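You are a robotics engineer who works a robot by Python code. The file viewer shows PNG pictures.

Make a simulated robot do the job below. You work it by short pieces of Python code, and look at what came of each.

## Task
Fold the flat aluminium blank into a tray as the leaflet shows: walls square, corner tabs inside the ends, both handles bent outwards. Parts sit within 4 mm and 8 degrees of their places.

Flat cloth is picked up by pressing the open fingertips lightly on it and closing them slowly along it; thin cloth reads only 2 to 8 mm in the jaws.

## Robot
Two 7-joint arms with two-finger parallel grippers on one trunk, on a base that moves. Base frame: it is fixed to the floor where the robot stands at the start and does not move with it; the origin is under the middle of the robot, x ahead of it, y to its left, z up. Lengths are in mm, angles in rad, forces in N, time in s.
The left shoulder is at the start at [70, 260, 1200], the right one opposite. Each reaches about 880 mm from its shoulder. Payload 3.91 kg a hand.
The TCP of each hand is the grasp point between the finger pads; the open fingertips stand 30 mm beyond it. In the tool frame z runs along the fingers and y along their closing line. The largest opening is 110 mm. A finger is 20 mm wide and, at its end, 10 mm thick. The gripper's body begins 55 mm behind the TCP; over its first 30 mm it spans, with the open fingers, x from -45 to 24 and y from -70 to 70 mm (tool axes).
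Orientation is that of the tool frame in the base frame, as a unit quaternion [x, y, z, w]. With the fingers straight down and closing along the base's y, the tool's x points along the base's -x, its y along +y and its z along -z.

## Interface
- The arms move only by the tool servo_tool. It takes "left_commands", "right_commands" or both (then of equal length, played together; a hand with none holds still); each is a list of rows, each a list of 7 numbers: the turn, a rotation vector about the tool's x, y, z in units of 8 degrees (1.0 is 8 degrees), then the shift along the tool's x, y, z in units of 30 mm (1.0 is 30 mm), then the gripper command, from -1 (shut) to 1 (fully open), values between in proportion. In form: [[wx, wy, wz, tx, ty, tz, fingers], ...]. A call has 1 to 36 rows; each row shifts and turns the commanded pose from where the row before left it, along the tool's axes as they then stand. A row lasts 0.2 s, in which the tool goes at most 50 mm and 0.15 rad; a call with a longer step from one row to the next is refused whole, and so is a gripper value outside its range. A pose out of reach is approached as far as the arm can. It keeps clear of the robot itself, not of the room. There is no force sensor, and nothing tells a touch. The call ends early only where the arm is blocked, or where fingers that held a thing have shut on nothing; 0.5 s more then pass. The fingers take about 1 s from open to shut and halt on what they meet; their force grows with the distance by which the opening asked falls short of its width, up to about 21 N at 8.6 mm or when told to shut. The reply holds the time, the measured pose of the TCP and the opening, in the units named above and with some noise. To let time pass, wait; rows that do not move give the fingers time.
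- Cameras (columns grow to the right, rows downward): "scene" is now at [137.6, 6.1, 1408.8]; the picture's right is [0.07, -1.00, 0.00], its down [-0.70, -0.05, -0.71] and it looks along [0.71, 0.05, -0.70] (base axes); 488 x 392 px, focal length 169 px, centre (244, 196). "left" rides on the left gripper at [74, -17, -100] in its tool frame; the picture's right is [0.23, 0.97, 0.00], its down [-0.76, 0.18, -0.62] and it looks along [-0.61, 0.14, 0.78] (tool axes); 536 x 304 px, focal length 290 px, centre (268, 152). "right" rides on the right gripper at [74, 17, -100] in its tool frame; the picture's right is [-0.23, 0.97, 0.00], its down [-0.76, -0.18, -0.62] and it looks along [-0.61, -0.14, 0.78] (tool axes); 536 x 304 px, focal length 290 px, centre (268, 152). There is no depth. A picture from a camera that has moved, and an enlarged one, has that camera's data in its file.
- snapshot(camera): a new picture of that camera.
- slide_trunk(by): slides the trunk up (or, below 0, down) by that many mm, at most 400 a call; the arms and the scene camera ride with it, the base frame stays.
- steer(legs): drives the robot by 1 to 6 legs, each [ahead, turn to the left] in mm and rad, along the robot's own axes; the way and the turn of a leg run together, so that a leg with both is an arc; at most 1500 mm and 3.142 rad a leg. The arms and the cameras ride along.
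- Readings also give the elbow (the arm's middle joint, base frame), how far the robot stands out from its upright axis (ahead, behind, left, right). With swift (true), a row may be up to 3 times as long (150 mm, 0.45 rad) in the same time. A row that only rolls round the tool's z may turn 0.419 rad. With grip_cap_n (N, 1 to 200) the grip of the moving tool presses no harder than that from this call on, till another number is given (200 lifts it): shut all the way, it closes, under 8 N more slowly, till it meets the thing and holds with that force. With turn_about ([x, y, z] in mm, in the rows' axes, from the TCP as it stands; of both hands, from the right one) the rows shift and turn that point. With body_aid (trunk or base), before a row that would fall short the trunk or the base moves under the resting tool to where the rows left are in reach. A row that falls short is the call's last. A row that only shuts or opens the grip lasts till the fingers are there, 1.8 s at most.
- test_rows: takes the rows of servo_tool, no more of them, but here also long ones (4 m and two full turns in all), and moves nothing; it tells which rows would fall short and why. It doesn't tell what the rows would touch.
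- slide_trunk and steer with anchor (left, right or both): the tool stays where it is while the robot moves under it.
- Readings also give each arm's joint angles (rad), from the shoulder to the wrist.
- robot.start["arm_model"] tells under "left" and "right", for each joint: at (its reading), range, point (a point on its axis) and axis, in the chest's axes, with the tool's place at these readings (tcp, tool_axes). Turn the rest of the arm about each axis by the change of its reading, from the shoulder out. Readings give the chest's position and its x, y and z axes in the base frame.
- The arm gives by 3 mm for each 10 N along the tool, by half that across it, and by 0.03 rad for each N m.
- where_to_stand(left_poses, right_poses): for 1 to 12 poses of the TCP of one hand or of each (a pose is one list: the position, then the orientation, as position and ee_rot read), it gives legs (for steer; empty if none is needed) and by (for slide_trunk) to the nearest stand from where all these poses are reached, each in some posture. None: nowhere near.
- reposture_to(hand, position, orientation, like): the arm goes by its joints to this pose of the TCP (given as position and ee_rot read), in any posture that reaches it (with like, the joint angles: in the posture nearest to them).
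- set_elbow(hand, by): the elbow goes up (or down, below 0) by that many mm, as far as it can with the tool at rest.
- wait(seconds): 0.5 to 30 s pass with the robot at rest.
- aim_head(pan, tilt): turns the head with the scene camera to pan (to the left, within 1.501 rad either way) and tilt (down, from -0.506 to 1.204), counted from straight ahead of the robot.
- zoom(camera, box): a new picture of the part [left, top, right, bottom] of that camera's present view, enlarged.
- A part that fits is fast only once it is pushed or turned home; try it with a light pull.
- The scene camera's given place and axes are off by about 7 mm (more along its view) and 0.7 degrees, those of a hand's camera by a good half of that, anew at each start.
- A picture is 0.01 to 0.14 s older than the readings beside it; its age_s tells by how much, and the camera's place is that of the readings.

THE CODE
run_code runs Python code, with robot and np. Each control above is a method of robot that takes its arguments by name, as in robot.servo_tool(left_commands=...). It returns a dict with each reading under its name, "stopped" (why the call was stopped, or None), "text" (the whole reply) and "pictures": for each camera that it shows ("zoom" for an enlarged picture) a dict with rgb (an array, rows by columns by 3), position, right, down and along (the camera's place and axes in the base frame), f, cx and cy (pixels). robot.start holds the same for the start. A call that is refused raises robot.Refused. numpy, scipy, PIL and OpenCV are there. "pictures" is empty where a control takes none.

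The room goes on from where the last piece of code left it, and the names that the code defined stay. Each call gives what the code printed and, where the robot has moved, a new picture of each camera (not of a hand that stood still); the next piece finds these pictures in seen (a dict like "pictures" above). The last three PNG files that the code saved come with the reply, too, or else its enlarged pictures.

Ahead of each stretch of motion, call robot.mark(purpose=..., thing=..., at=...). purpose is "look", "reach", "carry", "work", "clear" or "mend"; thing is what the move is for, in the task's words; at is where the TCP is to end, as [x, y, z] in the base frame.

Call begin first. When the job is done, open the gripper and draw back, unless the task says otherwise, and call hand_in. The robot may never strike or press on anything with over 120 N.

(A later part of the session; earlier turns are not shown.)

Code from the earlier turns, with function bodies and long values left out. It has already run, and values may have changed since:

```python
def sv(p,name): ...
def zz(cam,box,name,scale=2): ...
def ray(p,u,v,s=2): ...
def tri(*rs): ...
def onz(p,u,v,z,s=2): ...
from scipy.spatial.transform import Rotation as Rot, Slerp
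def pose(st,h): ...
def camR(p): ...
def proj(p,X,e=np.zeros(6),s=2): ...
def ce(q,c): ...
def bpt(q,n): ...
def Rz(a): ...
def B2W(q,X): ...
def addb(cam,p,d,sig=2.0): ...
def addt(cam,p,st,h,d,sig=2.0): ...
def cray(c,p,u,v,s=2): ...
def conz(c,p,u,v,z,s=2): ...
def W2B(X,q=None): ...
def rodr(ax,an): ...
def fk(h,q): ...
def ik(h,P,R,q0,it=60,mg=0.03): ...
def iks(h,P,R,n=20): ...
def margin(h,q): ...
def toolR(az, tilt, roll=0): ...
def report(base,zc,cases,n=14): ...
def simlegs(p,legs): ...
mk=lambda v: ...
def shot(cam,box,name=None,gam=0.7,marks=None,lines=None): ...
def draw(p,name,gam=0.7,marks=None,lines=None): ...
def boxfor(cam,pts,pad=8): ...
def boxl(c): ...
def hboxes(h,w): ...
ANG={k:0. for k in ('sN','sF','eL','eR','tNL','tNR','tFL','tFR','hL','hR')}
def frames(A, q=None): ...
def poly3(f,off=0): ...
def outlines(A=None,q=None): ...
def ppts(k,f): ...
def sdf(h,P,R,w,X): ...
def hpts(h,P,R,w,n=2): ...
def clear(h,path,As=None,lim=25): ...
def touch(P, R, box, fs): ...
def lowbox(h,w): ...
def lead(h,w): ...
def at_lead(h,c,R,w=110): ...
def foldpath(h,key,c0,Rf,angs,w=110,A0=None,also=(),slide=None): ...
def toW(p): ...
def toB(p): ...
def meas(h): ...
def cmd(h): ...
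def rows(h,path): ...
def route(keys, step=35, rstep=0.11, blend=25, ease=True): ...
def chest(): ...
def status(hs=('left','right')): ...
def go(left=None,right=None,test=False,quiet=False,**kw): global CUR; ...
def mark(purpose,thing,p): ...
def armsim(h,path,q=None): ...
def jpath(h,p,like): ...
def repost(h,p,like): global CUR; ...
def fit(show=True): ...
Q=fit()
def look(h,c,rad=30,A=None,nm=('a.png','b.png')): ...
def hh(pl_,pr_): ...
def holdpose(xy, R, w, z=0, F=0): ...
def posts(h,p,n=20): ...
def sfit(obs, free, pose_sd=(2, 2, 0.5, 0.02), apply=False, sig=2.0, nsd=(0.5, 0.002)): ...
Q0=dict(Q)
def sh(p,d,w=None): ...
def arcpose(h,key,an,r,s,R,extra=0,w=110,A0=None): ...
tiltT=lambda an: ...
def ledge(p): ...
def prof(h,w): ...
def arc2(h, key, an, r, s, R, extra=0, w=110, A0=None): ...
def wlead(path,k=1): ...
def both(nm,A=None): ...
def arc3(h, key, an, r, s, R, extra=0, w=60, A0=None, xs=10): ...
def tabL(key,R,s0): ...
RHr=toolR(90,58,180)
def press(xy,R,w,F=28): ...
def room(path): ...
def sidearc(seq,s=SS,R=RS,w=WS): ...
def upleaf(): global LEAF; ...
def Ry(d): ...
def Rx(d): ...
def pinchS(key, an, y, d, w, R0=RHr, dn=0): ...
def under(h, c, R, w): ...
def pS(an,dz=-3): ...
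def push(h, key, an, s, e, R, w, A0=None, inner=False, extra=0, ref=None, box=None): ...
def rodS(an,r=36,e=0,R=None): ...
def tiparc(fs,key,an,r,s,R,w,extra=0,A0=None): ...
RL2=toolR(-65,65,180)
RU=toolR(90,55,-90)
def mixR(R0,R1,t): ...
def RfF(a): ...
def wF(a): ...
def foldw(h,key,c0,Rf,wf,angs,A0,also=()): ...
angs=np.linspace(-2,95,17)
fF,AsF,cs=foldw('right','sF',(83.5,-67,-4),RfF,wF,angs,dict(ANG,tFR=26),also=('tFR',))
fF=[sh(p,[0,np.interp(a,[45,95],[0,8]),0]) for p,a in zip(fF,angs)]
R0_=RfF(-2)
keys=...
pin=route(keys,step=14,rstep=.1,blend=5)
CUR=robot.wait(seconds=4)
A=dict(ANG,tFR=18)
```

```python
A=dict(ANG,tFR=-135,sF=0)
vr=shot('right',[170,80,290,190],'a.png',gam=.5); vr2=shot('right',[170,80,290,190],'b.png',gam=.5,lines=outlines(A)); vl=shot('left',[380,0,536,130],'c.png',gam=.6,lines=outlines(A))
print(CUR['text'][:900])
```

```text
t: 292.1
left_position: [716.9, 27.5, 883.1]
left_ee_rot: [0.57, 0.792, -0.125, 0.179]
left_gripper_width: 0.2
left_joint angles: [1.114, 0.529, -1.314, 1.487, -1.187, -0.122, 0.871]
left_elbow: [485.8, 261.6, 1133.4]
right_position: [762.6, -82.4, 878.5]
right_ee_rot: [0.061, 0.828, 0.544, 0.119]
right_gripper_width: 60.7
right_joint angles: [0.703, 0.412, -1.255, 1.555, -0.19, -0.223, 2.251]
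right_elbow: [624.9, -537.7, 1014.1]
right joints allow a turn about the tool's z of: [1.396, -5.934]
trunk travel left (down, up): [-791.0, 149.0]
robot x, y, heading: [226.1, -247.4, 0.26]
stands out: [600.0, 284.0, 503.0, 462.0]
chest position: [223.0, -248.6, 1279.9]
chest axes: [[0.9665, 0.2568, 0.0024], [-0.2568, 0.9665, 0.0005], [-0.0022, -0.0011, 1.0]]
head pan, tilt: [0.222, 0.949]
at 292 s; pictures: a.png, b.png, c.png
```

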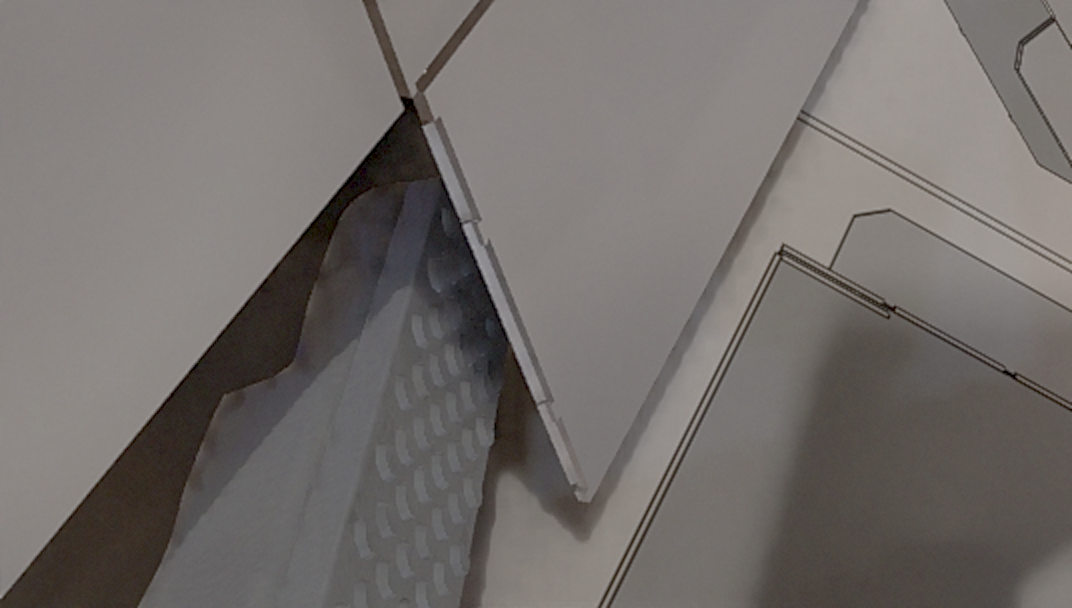

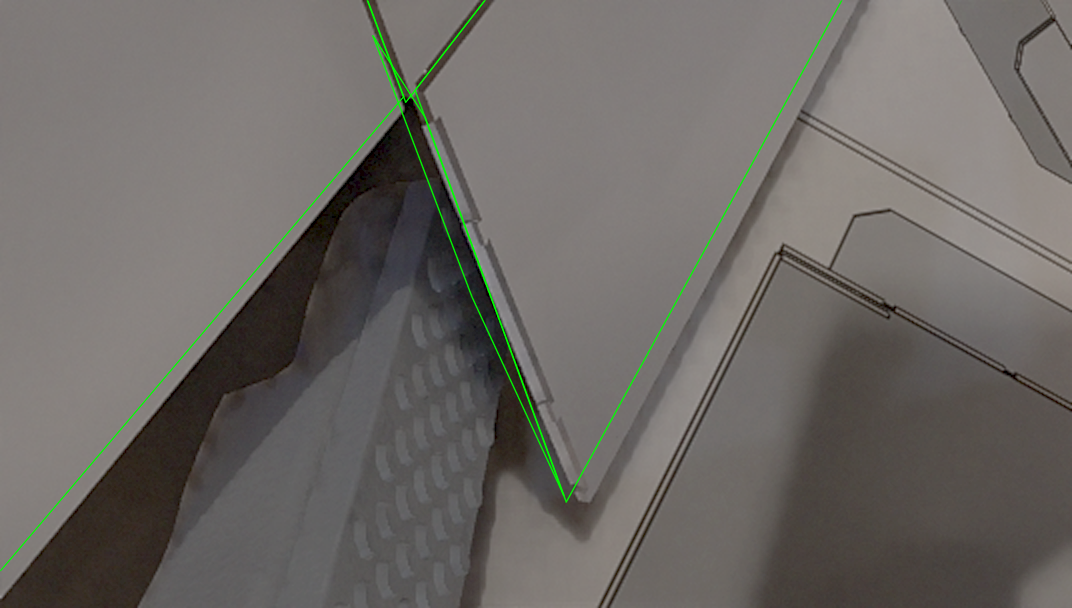

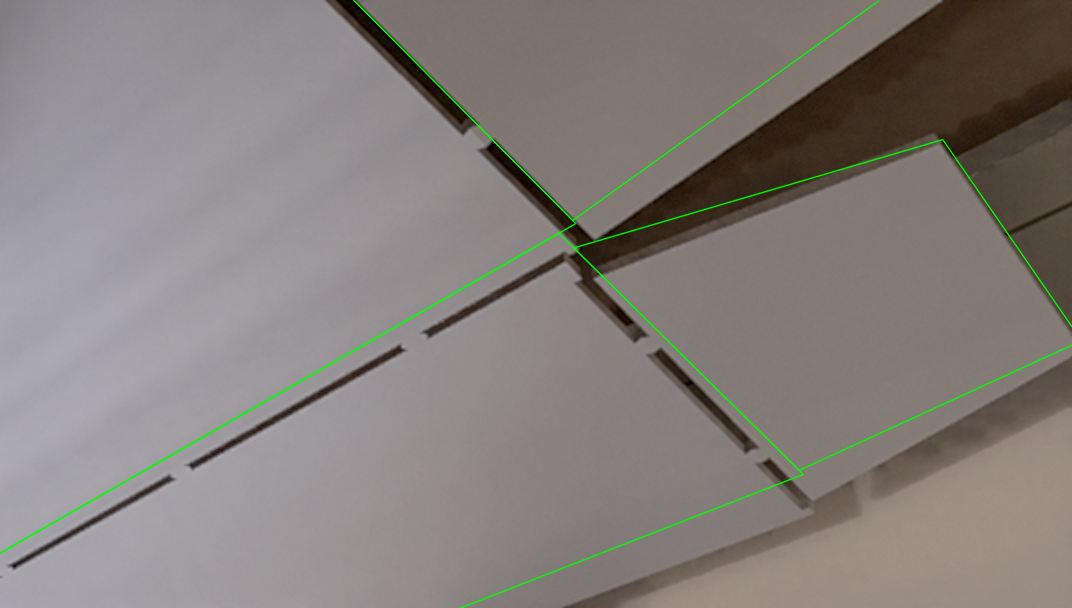

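```python
c=cmd('right'); cor=np.array([-10.,0,0])
f0=frames(dict(ANG,sF=0))['sF']; loc0=np.array(f0[1:4])@(c[0]+c[1]@(lead('right',60)+cor)-f0[0]); print(loc0)
def onF(a,loc,R,w):
    f=frames(dict(ANG,sF=a))['sF']; return (f[0]+np.array(loc)@np.array(f[1:4])-R@(lead('right',w)+cor),R,w)
a1=np.linspace(0,95,15)[1:]
lift=[onF(a,loc0+np.array([-1,-4,0])*min(a/50,1),RfF(a),wF(a)) for a in a1]
rel=[onF(a,l,RHr,24) for a,l in ((88,[-73,38,-12]),(80,[-79,38,-14]),(72,[-87,38,-15]),(66,[-96,38,-14]),(64,[-103,39,-12]))]
for a,p in zip(list(a1)+[88,80,72,66,60],lift+rel): print(round(a),(p[0]+p[1]@lead('right',p[2])).round(1),clear('right',[p],[dict(ANG,sF=a,tFR=-142)],lim=16))
pp=[c]+lift+rel
print(max(np.degrees(np.linalg.norm(Rot.from_matrix(a[1].T@b[1]).as_rotvec())) for a,b in zip(pp[:-1],pp[1:])), clear('left',[meas('left')],[dict(ANG,sF=95,tFL=0)]))
go(right=lift+rel,test=True)
```

```text
[-68.21  42.38  -8.94]
7 [ 83.7 -67.9  -6.8] tFR -1.1(tm@0), sF 2.3(tm@0), leaf 8.6(tm@0), table 9.0(@0), hR 13.5(rail@0)
14 [ 83.6 -68.8  -2.8] tFR -1.1(tm@0), sF 2.1(tm@0), leaf 10.5(tm@0), table 12.3(@0)
20 [ 83.1 -69.7   1. ] tFR -1.0(tm@0), sF 2.0(tm@0), leaf 13.0(tm@0), table 15.7(@0)
27 [ 82.2 -70.6   4.7] tFR -1.0(tm@0), sF 2.2(tm@0), leaf 15.8(tm@0)
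34 [ 81.  -71.6   8.4] tFR -0.9(tm@0), sF 2.1(tm@0)
41 [ 79.5 -72.7  11.9] tFR -0.9(tm@0), sF 2.0(tm@0)
48 [ 77.6 -73.8  15.2] tFR -0.9(tm@0), sF 2.2(tm@0)
54 [ 75.7 -74.6  18.5] tFR -0.9(tm@0), sF 2.4(tm@0)
61 [ 73.5 -75.3  21.8] tFR -0.8(tm@0), sF 2.9(tm@0)
68 [ 70.9 -76.   24.8] tFR -0.7(tm@0), sF 4.0(tm@0)
75 [ 68.1 -76.6  27.5] tFR -0.5(tm@0), sF 5.5(tm@0)
81 [ 64.4 -77.   29.9] tFR -0.4(tm@0), sF 6.9(tm@0)
88 [ 60.4 -77.4  31.8] tFR -0.4(tm@0), sF 8.4(tm@0)
95 [ 56.3 -77.7  33.2] tFR -0.3(tm@0), sF 8.2(tm@0)
88 [ 64.1 -81.5  31.8] tFR 3.4(tm@0), sF 11.6(tm@0)
80 [ 71.1 -87.5  29.2] tFR 8.6(tm@0), sF 9.2(tp@0)
72 [ 76.8 -95.5  25.7] tFR 8.8(tp@0), sF 8.8(tp@0)
66 [  79.  -104.5   23.2] sF 15.3(tp@0), tFR 15.3(tp@0)
60 [  78.6 -111.5   24. ] 
8.227863828444539 fl 0.9(tm@0), sF 9.7(fp@0), sN 22.5(rail@0), tFL 24.2(rail@0)
19 rows: every row is in reach
at 292 s; pictures: scene
```

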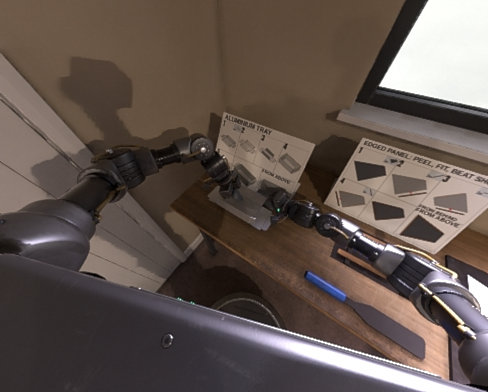

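```python
mark('work','far long side of the blank: fold it up',lift[-1]); go(right=lift+rel)
ANG.update(sF=48,tFR=-70,tFL=-2)
vr=shot('right',[100,0,436,190],'a.png',lines=outlines(ANG)); s_=shot('scene',[203,176,284,241],'c.png',lines=outlines(ANG)); vl=shot('left',[200,0,536,190],'b.png',lines=outlines(ANG))
```

```text
right tcp [  65.04 -127.6    49.78] lead [  77.25 -111.7    24.35] err [-1.61 -0.22  0.35] rot err deg [ 0.07  0.05 -0.12] w 24.4 q [ 1.3   0.36 -1.7   1.65 -0.78 -0.27  1.49] elbow [  90. -495.  330.]
at 297 s; pictures: scene, right, a.png, c.png, b.png
```

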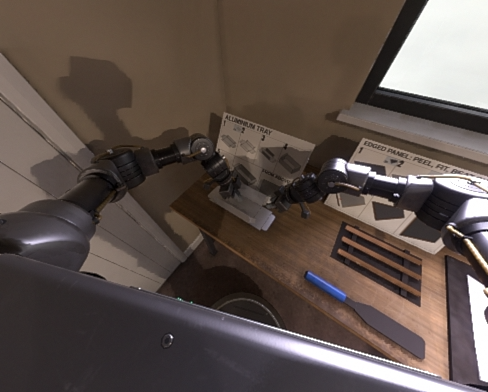

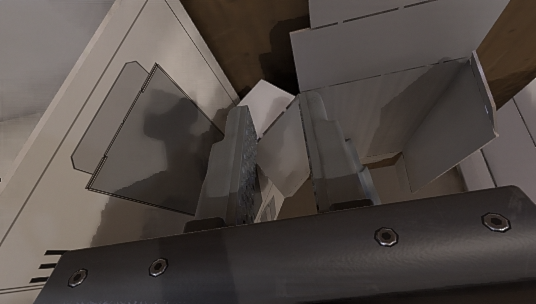

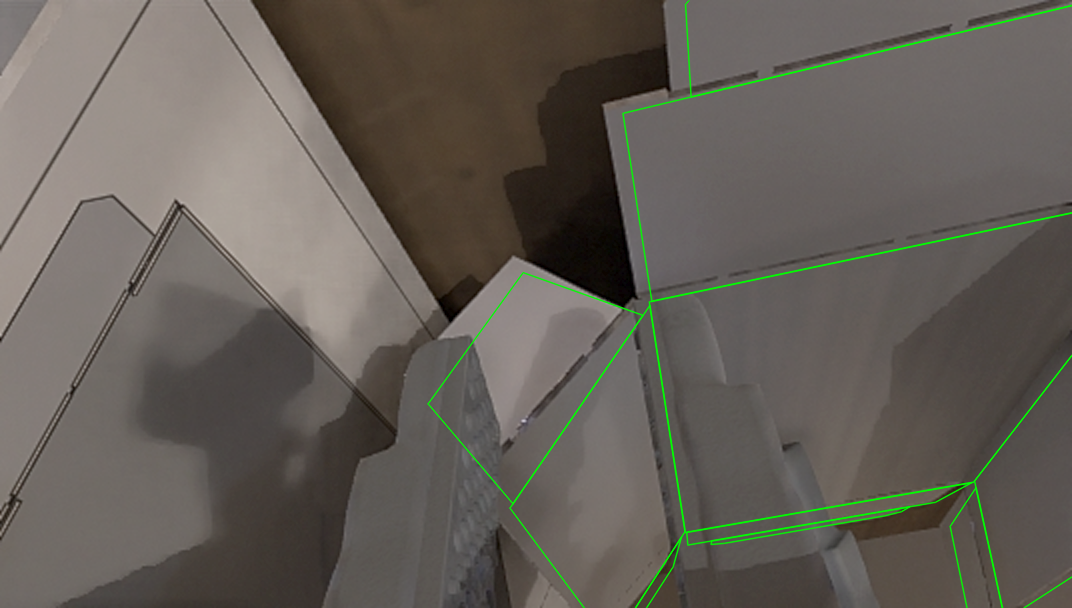

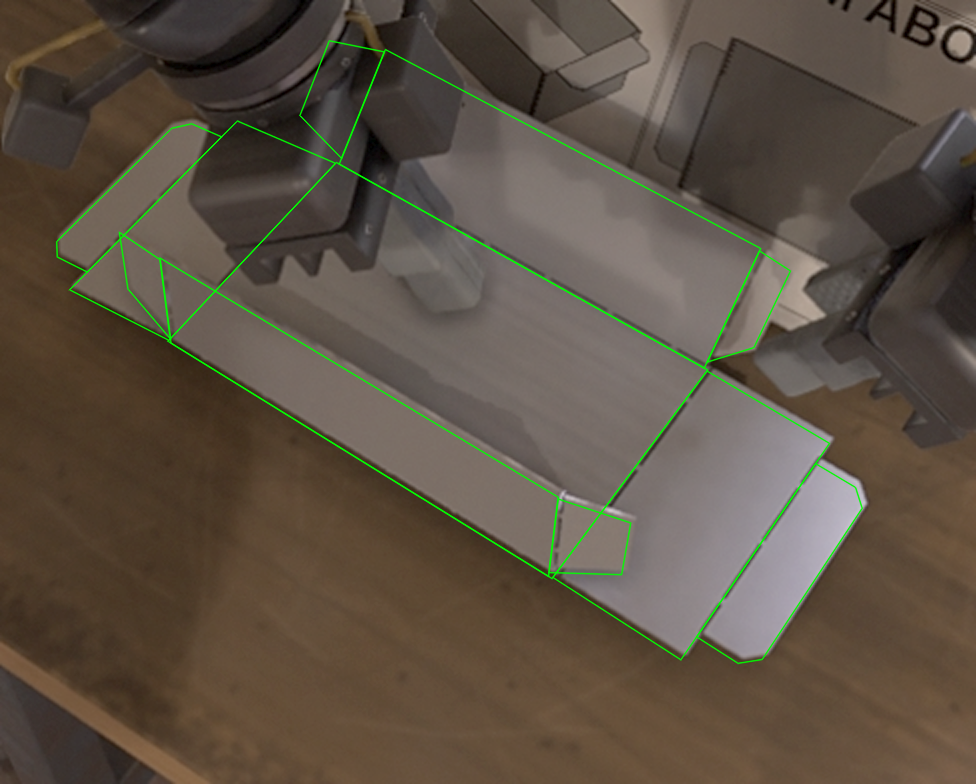

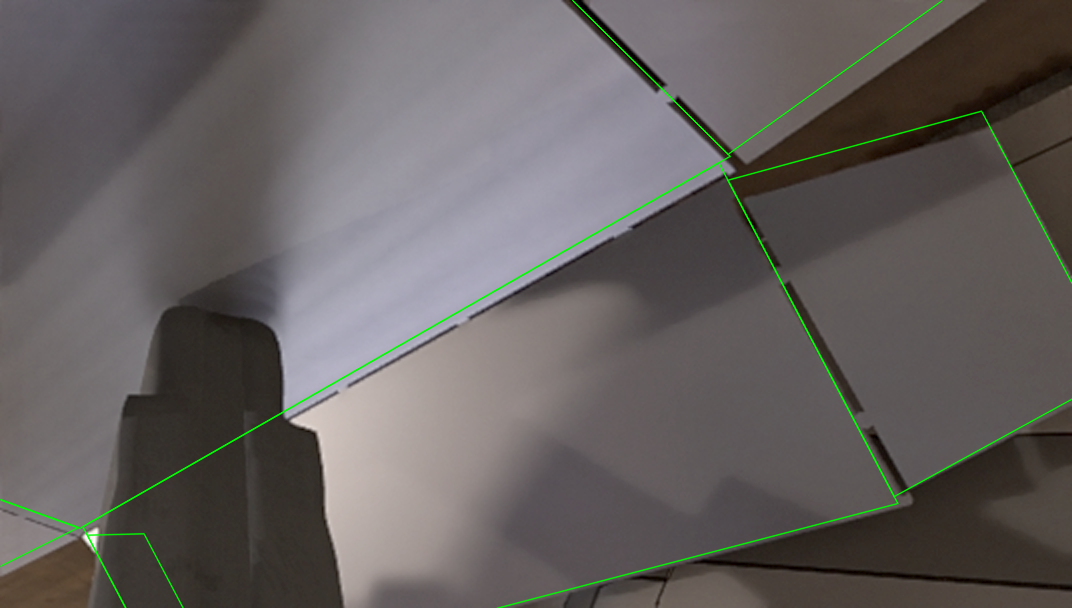

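```python
obs=[(vr,'tFR',3,(514,257)),(vr,'eR',2,(603,103)),(vr,'fl',1,(635,294)),(vr,'sF',(0,3),(510,441)),(vr,'fl',(0,1),(893,241)),
(s_,'sF',3,(765,248)),(s_,'sF',2,(391,51)),(s_,'tFR',2,(796,272)),(s_,'eR',2,(834,436)),(s_,'eR',3,(685,656)),(s_,'eL',3,(72,287)),(s_,'sN',3,(563,492)),(s_,'tNR',2,(636,517)),(s_,'fl',3,(173,339)),
(vl,'sF',2,(908,505)),(vl,'fl',2,(740,168)),(vl,'tFL',3,(990,127))]
q_,A_=sfit(obs,['sN','sF','tNR','tFR','tFL','eL','eR'],nsd=(1.2,.003))
Q.update(q_);Q['cz']=Q0['cz']-.3;upleaf();ANG.update(A_)
YF=-42
def RF2(a): return Ry(np.interp(a,[45,90],[12,0]))@RHr
a2=list(np.linspace(ANG['sF'],154,21))+[157]
for a in a2[::2]:
    p,A,ct=push('right','sF',a,YF,40,RF2(a),20,ref=[10,-10,30]); print(round(a),ct.round(0),(p[0]+p[1]@[10,-10,30]).round(1),clear('right',[p],[A],lim=20))
```

```text
shift [ 1.8  -0.28 -0.12] yaw deg 0.06 {'sN': '95.2±0.9', 'sF': '42.8±0.6', 'tNR': '25.8±2.1', 'tFR': '-69.3±1.9', 'tFL': '0.5±4.5', 'eL': '-8.3±1.4', 'eR': '-2.5±0.7'} res [-1.2 -1.2  0.1  0.5 -0.3  0.1  2.1 -0.6  0.9 -1.6  0.9 -1.2 -1.   0.2 -0.7  1.8  0.1 -0.   0.1 -0.1  0.3  0.3  0.   0.  -0.6  0.5  0.7 -1.2 -0.9  0.9  0.1
  0. ]
43 [-49.  49.] [ 84.8 -42.   21.6] sF 0.4(tm@0), leaf 8.7(rail@0)
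54 [-48.  49.] [ 78.4 -42.   28.9] sF 0.4(tm@0)
65 [-48.  49.] [ 70.8 -42.   34.3] sF 0.5(tm@0)
76 [-48.  49.] [ 62.4 -42.   37.8] sF 0.5(tm@0)
87 [-48.  49.] [ 53.5 -42.   39.4] sF 0.5(tm@0)
98 [-42.  40.] [ 45.4 -42.   39.1] sF 0.8(tm@0)
110 [-42.  40.] [ 37.9 -42.   37.4] sF 1.1(tm@0)
121 [-42.  40.] [ 30.8 -42.   34.2] sF 1.4(tm@0)
132 [-42.  40.] [ 24.5 -42.   29.7] sF 1.5(tm@0)
143 [-42.  40.] [ 19.2 -42.   24. ] sF 1.4(tm@0)
154 [-42.  40.] [ 15.  -42.   17.5] sF 1.3(tm@0), fl 18.0(tp@0)
at 297 s; pictures: none, as the robot has not moved
```

```python
def RF2(a): return Ry(np.interp(a,[45,90],[6,0]))@RHr
a2=list(np.linspace(ANG['sF'],153,20))+[156.5]
LF=[push('right','sF',a,YF,40,RF2(a),20,ref=[10,-10,30]) for a in a2]; arcF=[l[0] for l in LF]; AsF=[l[1] for l in LF]
c=cmd('right'); s0=sh(arcF[0],[4,0,0])
pR=route([c,sh(c,[2,4,26],20),sh(s0,[0,-26,26]),sh(s0,[0,-6,14]),s0],step=28,blend=9)
HL=(-18,16); pl=press(HL,RL2,0,F=45); l0=holdpose((18.5,16),RL2,0,z=-2)
pL=[l0]+route([l0,sh(l0,[-3,0,11]),sh(pl[0],[4,0,6]),pl[0]],step=25,blend=6)+pl[1:]
print(cmd('left')[0],l0[0],len(pR),len(pL))
print('R',clear('right',pR),'|',clear('right',arcF,AsF)); print('L',clear('left',pL[1:-3]),'|',clear('left',[pl[1]]*len(AsF),AsF),hh([pl[1]],arcF),hh(pL,pR))
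go(right=pR+arcF,test=True)
```

```text
[17.59 17.59 20.02] [16.97 19.28 29.42] 7 9
R sF 3.4(tm@5), leaf 11.9(rail@6), tFR 15.8(tm@3) | sF 0.4(tm@0), leaf 15.1(rail@0), fl 16.4(tp@20), sN 24.6(fp@20)
L fl 0.1(tp@4), sN 4.1(fm@4), sF 24.1(tp@0) | fl 0.1(tp@0), sN 4.1(fm@0), sF 9.0(tp@20) (np.float64(26.5), 'L:tm', 'R:tp', 20) (np.float64(73.8), 'L:fp', 'R:tp', 7)
28 rows: every row is in reach
at 297 s; pictures: scene
```

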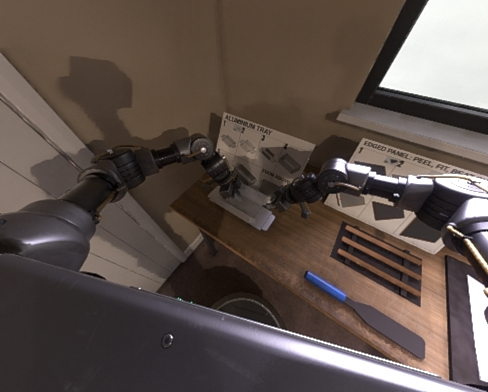

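```python
HL=(-16,16); pl=press(HL,RL2,0,F=45)
pL=[l0]+route([l0,sh(l0,[-3,0,11]),sh(pl[0],[4,0,6]),pl[0]],step=25,blend=6)+pl[1:]
mark('reach','far long side of the blank: top edge',s0); go(left=pL,right=pR)
vr=shot('right',[100,0,436,190],'a.png',lines=outlines(ANG)); s_=shot('scene',[203,176,284,241],'c.png',lines=outlines(ANG))
```

```text
left tcp [-17.89  19.03  30.38] lead [-12.3    7.45   3.28] err [-1.39  1.94 11.74] rot err deg [-0.26 -0.32 -0.05] w 0.2 q [ 1.07  0.6  -1.29  1.64 -1.19 -0.16  0.93] elbow [-264.  243.  278.]
right tcp [ 82.94 -49.36  53.38] lead [ 91.09 -33.43  27.05] err [-0.2   0.06  1.31] rot err deg [ 0.2  -0.21 -0.43] w 21.3 q [ 1.3   0.14 -1.66  1.26 -0.82 -0.05  1.44] elbow [  71. -414.  324.]
at 300 s; pictures: scene, right, left, a.png, c.png
```

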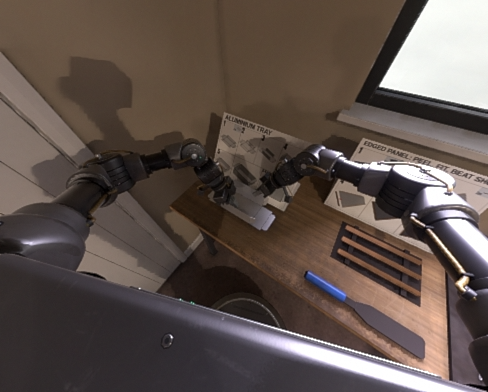

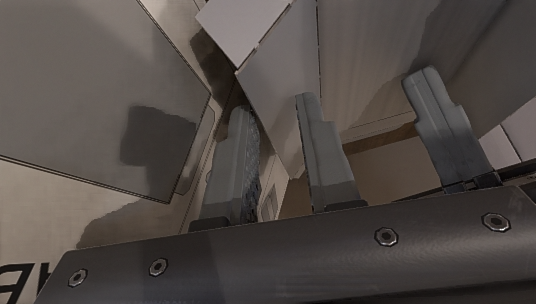

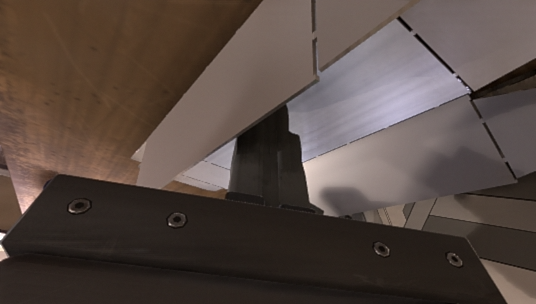

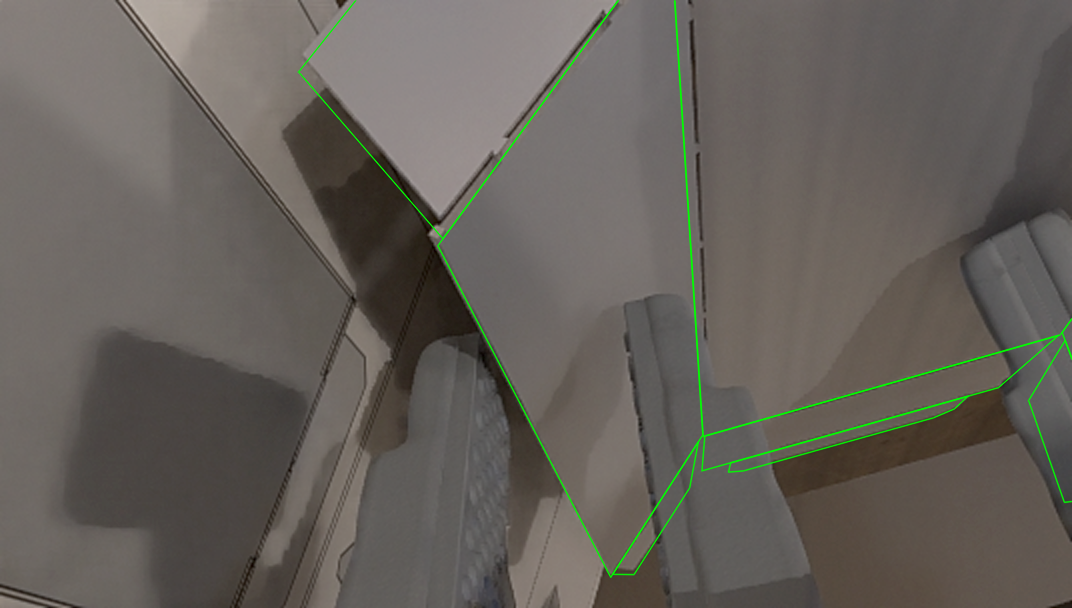

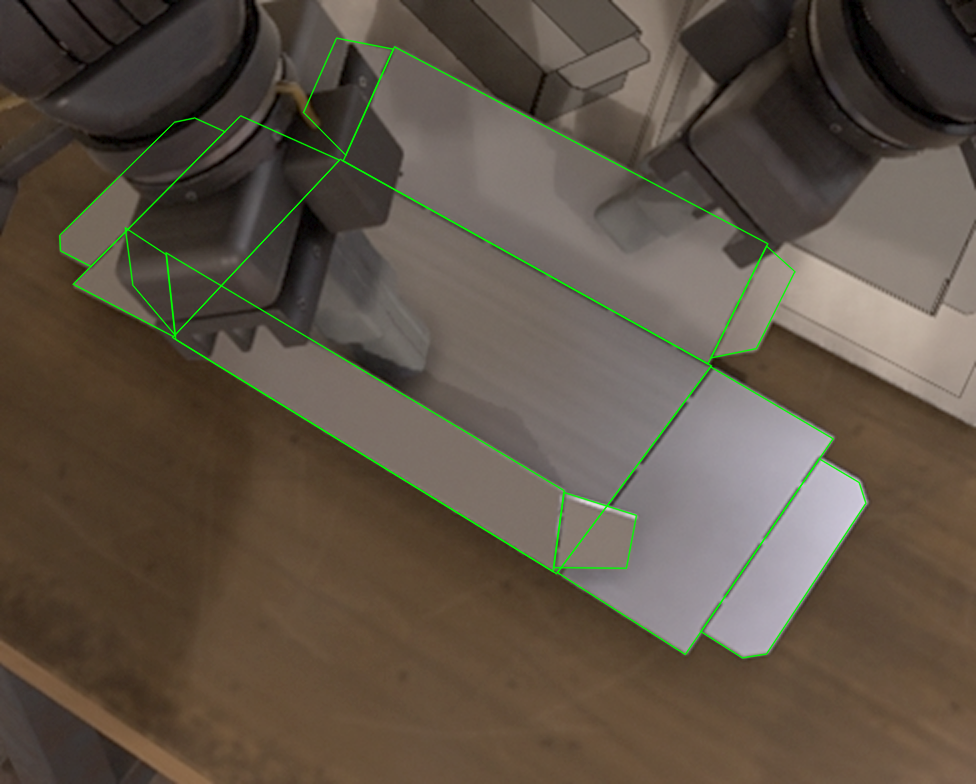

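```python
mark('work','far long side of the blank: overbend so that it springs back square',arcF[-1]); go(right=arcF)
A=dict(ANG,sF=153)
vr=shot('right',[100,0,436,190],'a.png',lines=outlines(A)); vl=shot('left',[200,0,536,190],'b.png',lines=outlines(A)); s_=shot('scene',[203,176,284,241],'c.png',lines=outlines(A))
```

```text
right tcp [  4.83 -48.34  49.38] lead [ 15.04 -32.31  24.11] err [0.55 1.07 2.73] rot err deg [ 0.28 -0.51  0.07] w 20.0 q [ 1.28  0.14 -1.7   1.57 -0.81 -0.37  1.6 ] elbow [  67. -413.  316.]
at 304 s; pictures: scene, right, a.png, b.png, c.png
```

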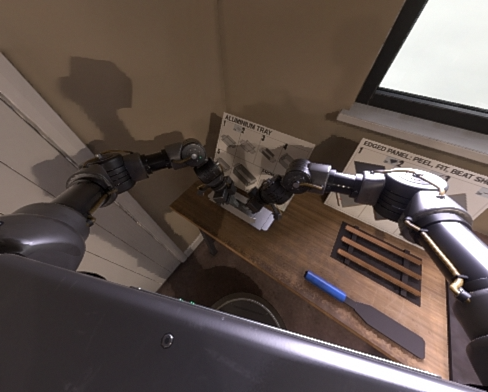

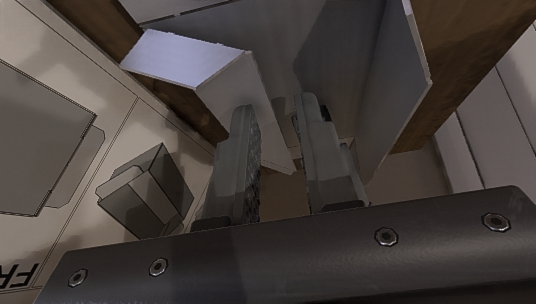

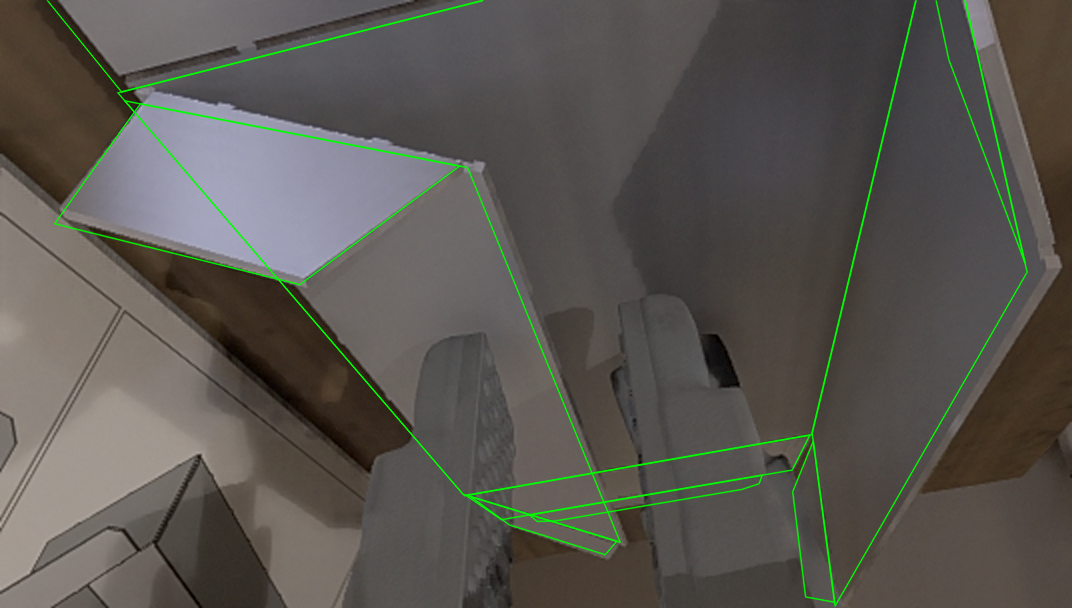

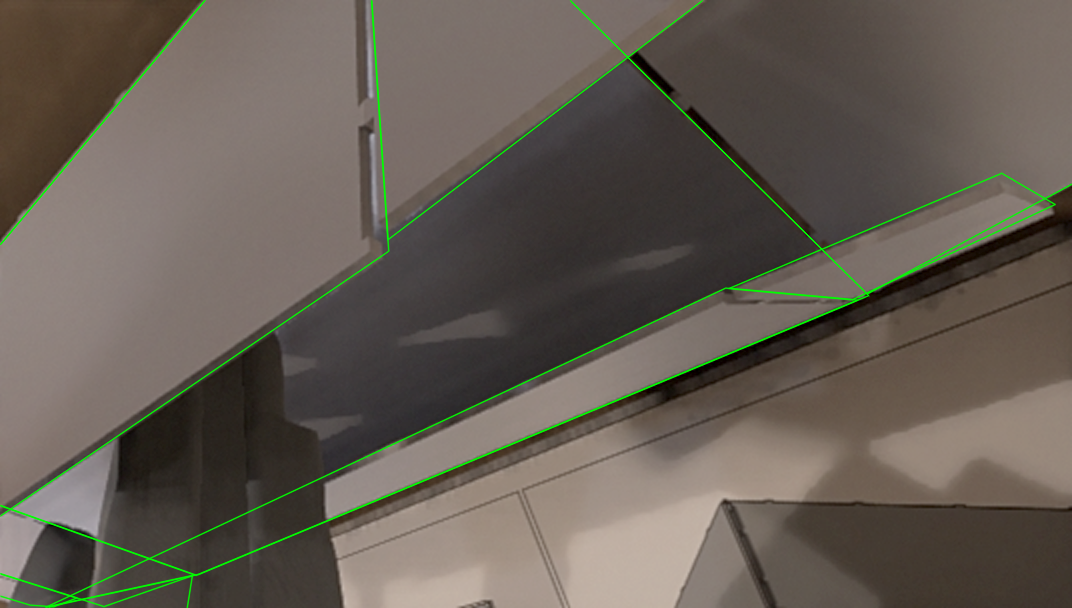

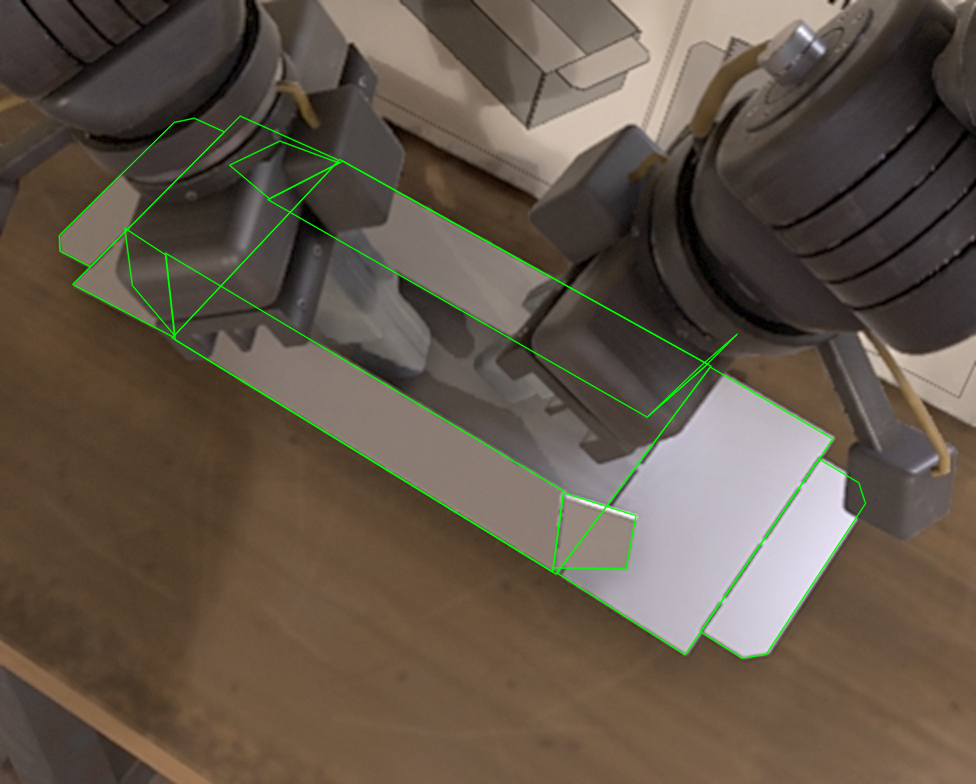

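```python
sv=dict(ANG); ANG['sF']=152
obs=[(vr,'sF',3,(481,167)),(vr,'sF',2,(624,544)),(vr,'fl',1,(128,87)),(vr,'sN',3,(1053,262)),(vr,'fl',(0,1),(246,50)),(vr,'tFR',2,(302,281)),(vr,'tFR',3,(63,213)),(vr,'fl',3,(812,434)),
(vl,'sF',2,(727,296)),(vl,'sN',2,(376,250)),(vl,'tFL',2,(1002,186)),(vl,'fl',(2,3),(682,102)),(vl,'sF',(0,1),(600,408)),
(s_,'eR',2,(833,437)),(s_,'eR',3,(685,655)),(s_,'eL',3,(73,286)),(s_,'sN',3,(562,492))]
q_,A_=sfit(obs,['sN','sF','tFR','tFL','eL','eR'],nsd=(1.2,.003))
```

```text
shift [-0.89 -0.4   0.  ] yaw deg -0.12 {'sN': '94.4±0.4', 'sF': '151.7±0.2', 'tFR': '-69.0±0.5', 'tFL': '-0.2±0.7', 'eL': '-9.7±1.7', 'eR': '-1.5±2.0'} res [-1.7 -0.1 -0.8 -0.1  0.  -1.7 -0.1  0.1  2.   1.8 -0.2 -1.1  0.3  1.8 -0.6  0.   0.5  0.5 -0.9  1.5 -0.7  3.5  1.   0.1  0.4 -0.2 -0.5  0.2 -0.1 -0.   0.3]
at 304 s; pictures: none, as the robot has not moved
```

```python
Q.update(q_);Q['cz']=Q0['cz']-.3;upleaf();ANG.update(sv);ANG.update(sN=94.4,tFL=0,eL=-9.3)
def oF(a): return push('right','sF',a,YF,40,RHr,20,ref=[10,-10,30])[0]
def iF(a): return push('right','sF',a,YF,40,RHr,20,ref=[10,10,30],inner=True,box=lowbox('left',20))[0]
c=cmd('right'); go(right=[sh(c,[-.8,0,-1.7])],quiet=True)
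CUR=robot.wait(seconds=15)
back=[oF(a) for a in np.linspace(152,92,11)]+[sh(oF(92),[5,0,0])]
mark('clear','far long side of the blank: let it spring back',back[-1]); go(right=back)
ANG['sF']=93
vr=shot('right',[100,0,436,190],'a.png',lines=outlines(ANG)); vl=shot('left',[200,0,536,190],'b.png',lines=outlines(ANG)); s_=shot('scene',[203,176,284,241],'c.png',lines=outlines(ANG))
```

```text
right tcp [ 43.75 -49.49  70.88] lead [ 53.38 -33.58  45.48] err [-1.12 -0.08  0.65] rot err deg [ 0.07 -0.1  -0.11] w 19.1 q [ 1.33  0.16 -1.68  1.49 -0.83 -0.26  1.56] elbow [  77. -417.  337.]
at 324 s; pictures: scene, right, a.png, b.png, c.png
```

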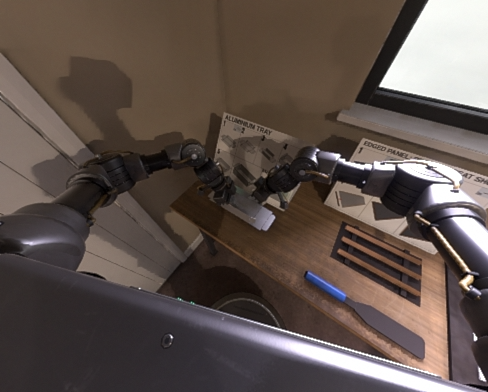

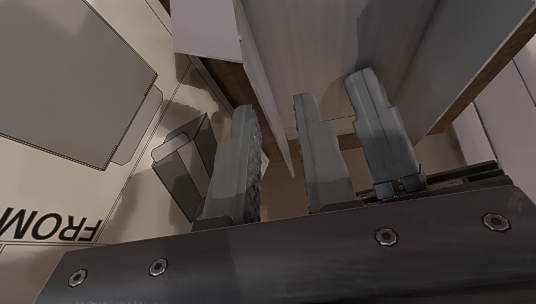

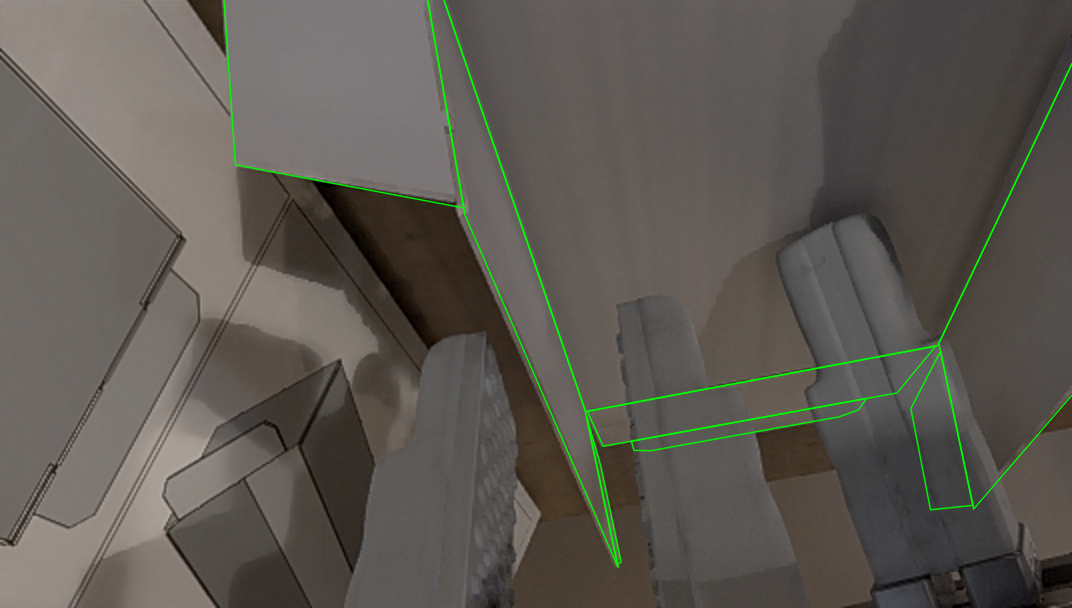

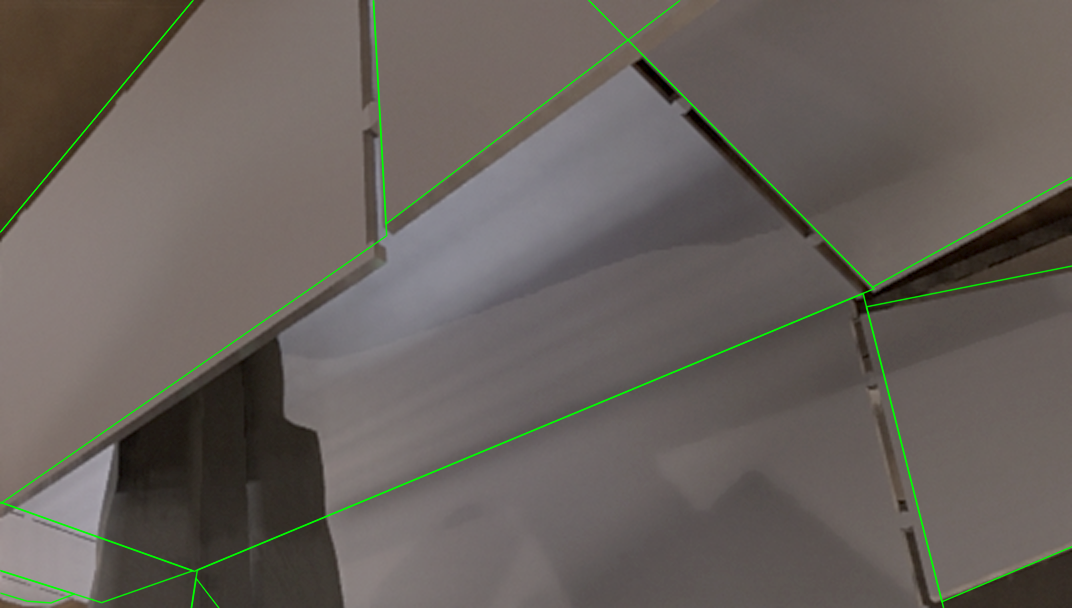

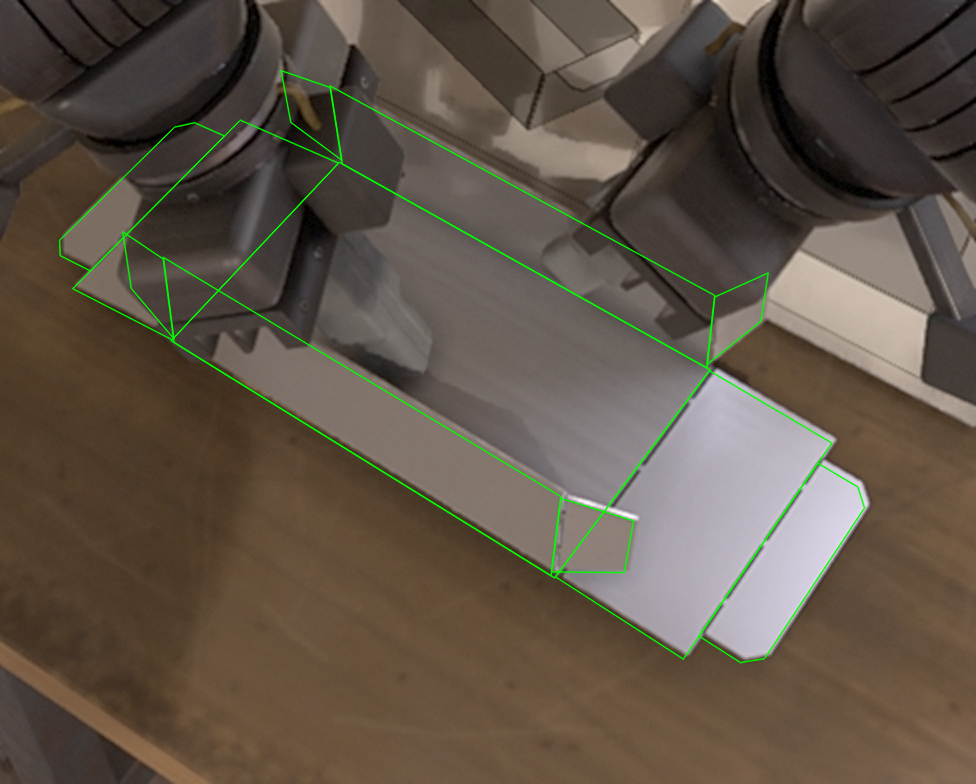

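```python
mid=cmd('right')
pth=[iF(a) for a in (95,89,83,77,71)]
mark('work','far long side of the blank: try how it springs back when spread',pth[-1]); go(right=pth)
v0=shot('right',[100,0,436,190],'b.png',lines=outlines(dict(ANG,sF=72)))
CUR=robot.wait(seconds=14)
go(right=[iF(a) for a in (77,83,89,95)]+[sh(iF(95),[-2,0,0])])
vr=shot('right',[100,0,436,190],'a.png',lines=outlines(dict(ANG,sF=81)))
```

```text
right tcp [ 71.58 -49.    68.68] lead [ 81.24 -33.07  43.29] err [-1.74  0.42  0.46] rot err deg [ 0.1  -0.12 -0.04] w 19.2 q [ 1.33  0.16 -1.67  1.4  -0.82 -0.19  1.49] elbow [  76. -420.  334.]
right tcp [ 53.42 -47.77  71.48] lead [ 62.99 -31.86  46.08] err [-0.57  1.64  1.51] rot err deg [ 0.07 -0.1  -0.11] w 19.0 q [ 1.33  0.16 -1.66  1.47 -0.84 -0.24  1.53] elbow [  77. -419.  333.]
at 341 s; pictures: scene, right, b.png, a.png
```

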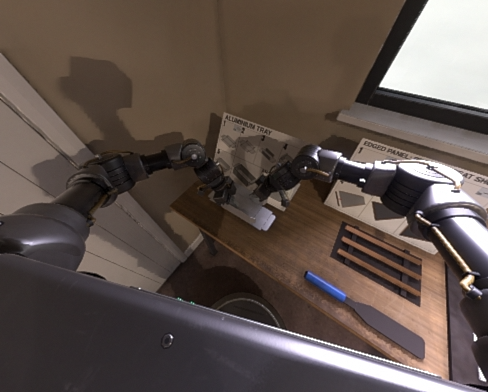

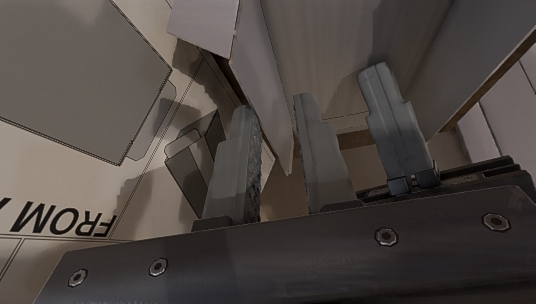

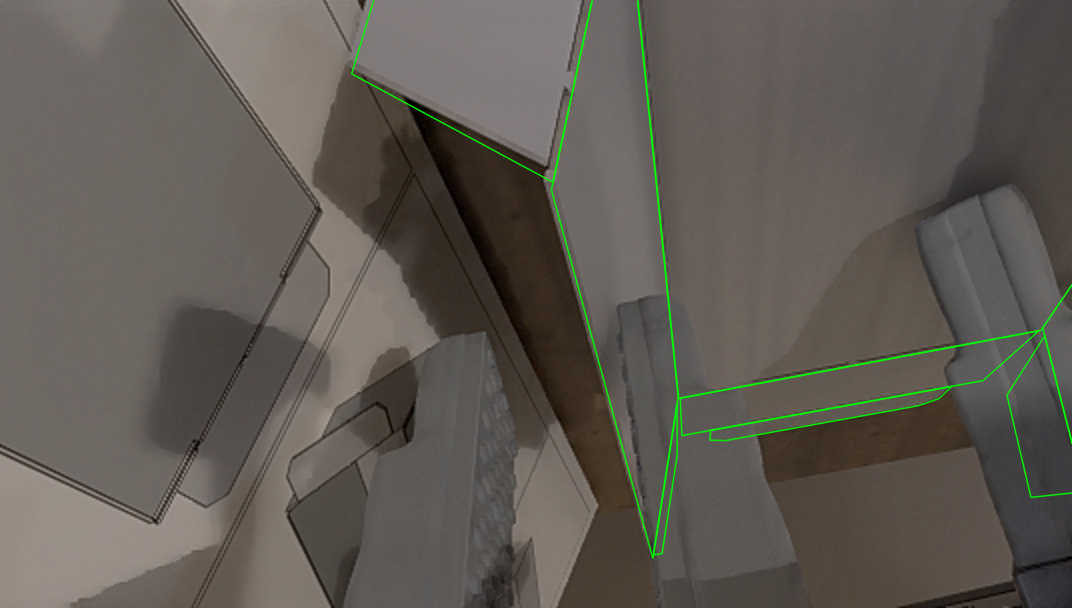

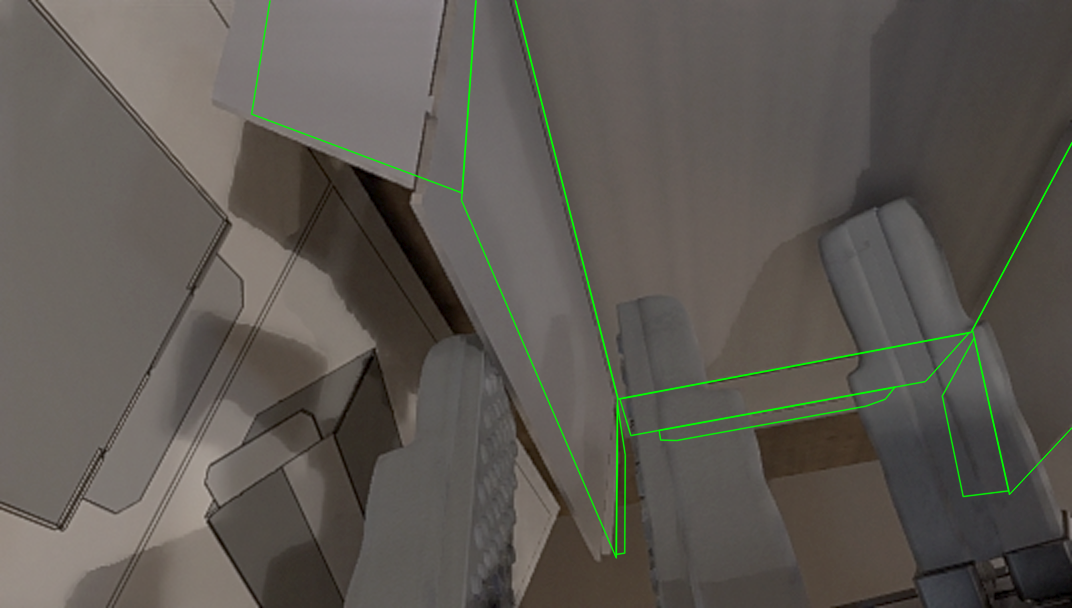

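```python
pth=[oF(a) for a in (81,87,92,95)]
mark('work','far long side of the blank: push it back square',pth[-1]); go(right=pth)
v0=shot('right',[100,0,436,190],'b.png',lines=outlines(dict(ANG,sF=94)))
go(right=[oF(90),oF(85),oF(80)])
vr=shot('right',[100,0,436,190],'a.png',lines=outlines(dict(ANG,sF=90)))
```

```text
right tcp [ 37.81 -48.57  70.88] lead [ 47.71 -32.66  45.51] err [0.03 0.85 0.75] rot err deg [ 0.08 -0.26 -0.16] w 19.5 q [ 1.33  0.15 -1.68  1.52 -0.83 -0.28  1.58] elbow [  76. -416.  340.]
right tcp [ 48.82 -48.91  68.78] lead [ 58.39 -33.    43.38] err [-0.97  0.51 -0.48] rot err deg [ 0.07 -0.1  -0.11] w 19.0 q [ 1.33  0.16 -1.68  1.48 -0.83 -0.24  1.55] elbow [  75. -417.  337.]
at 343 s; pictures: scene, right, b.png, a.png
```

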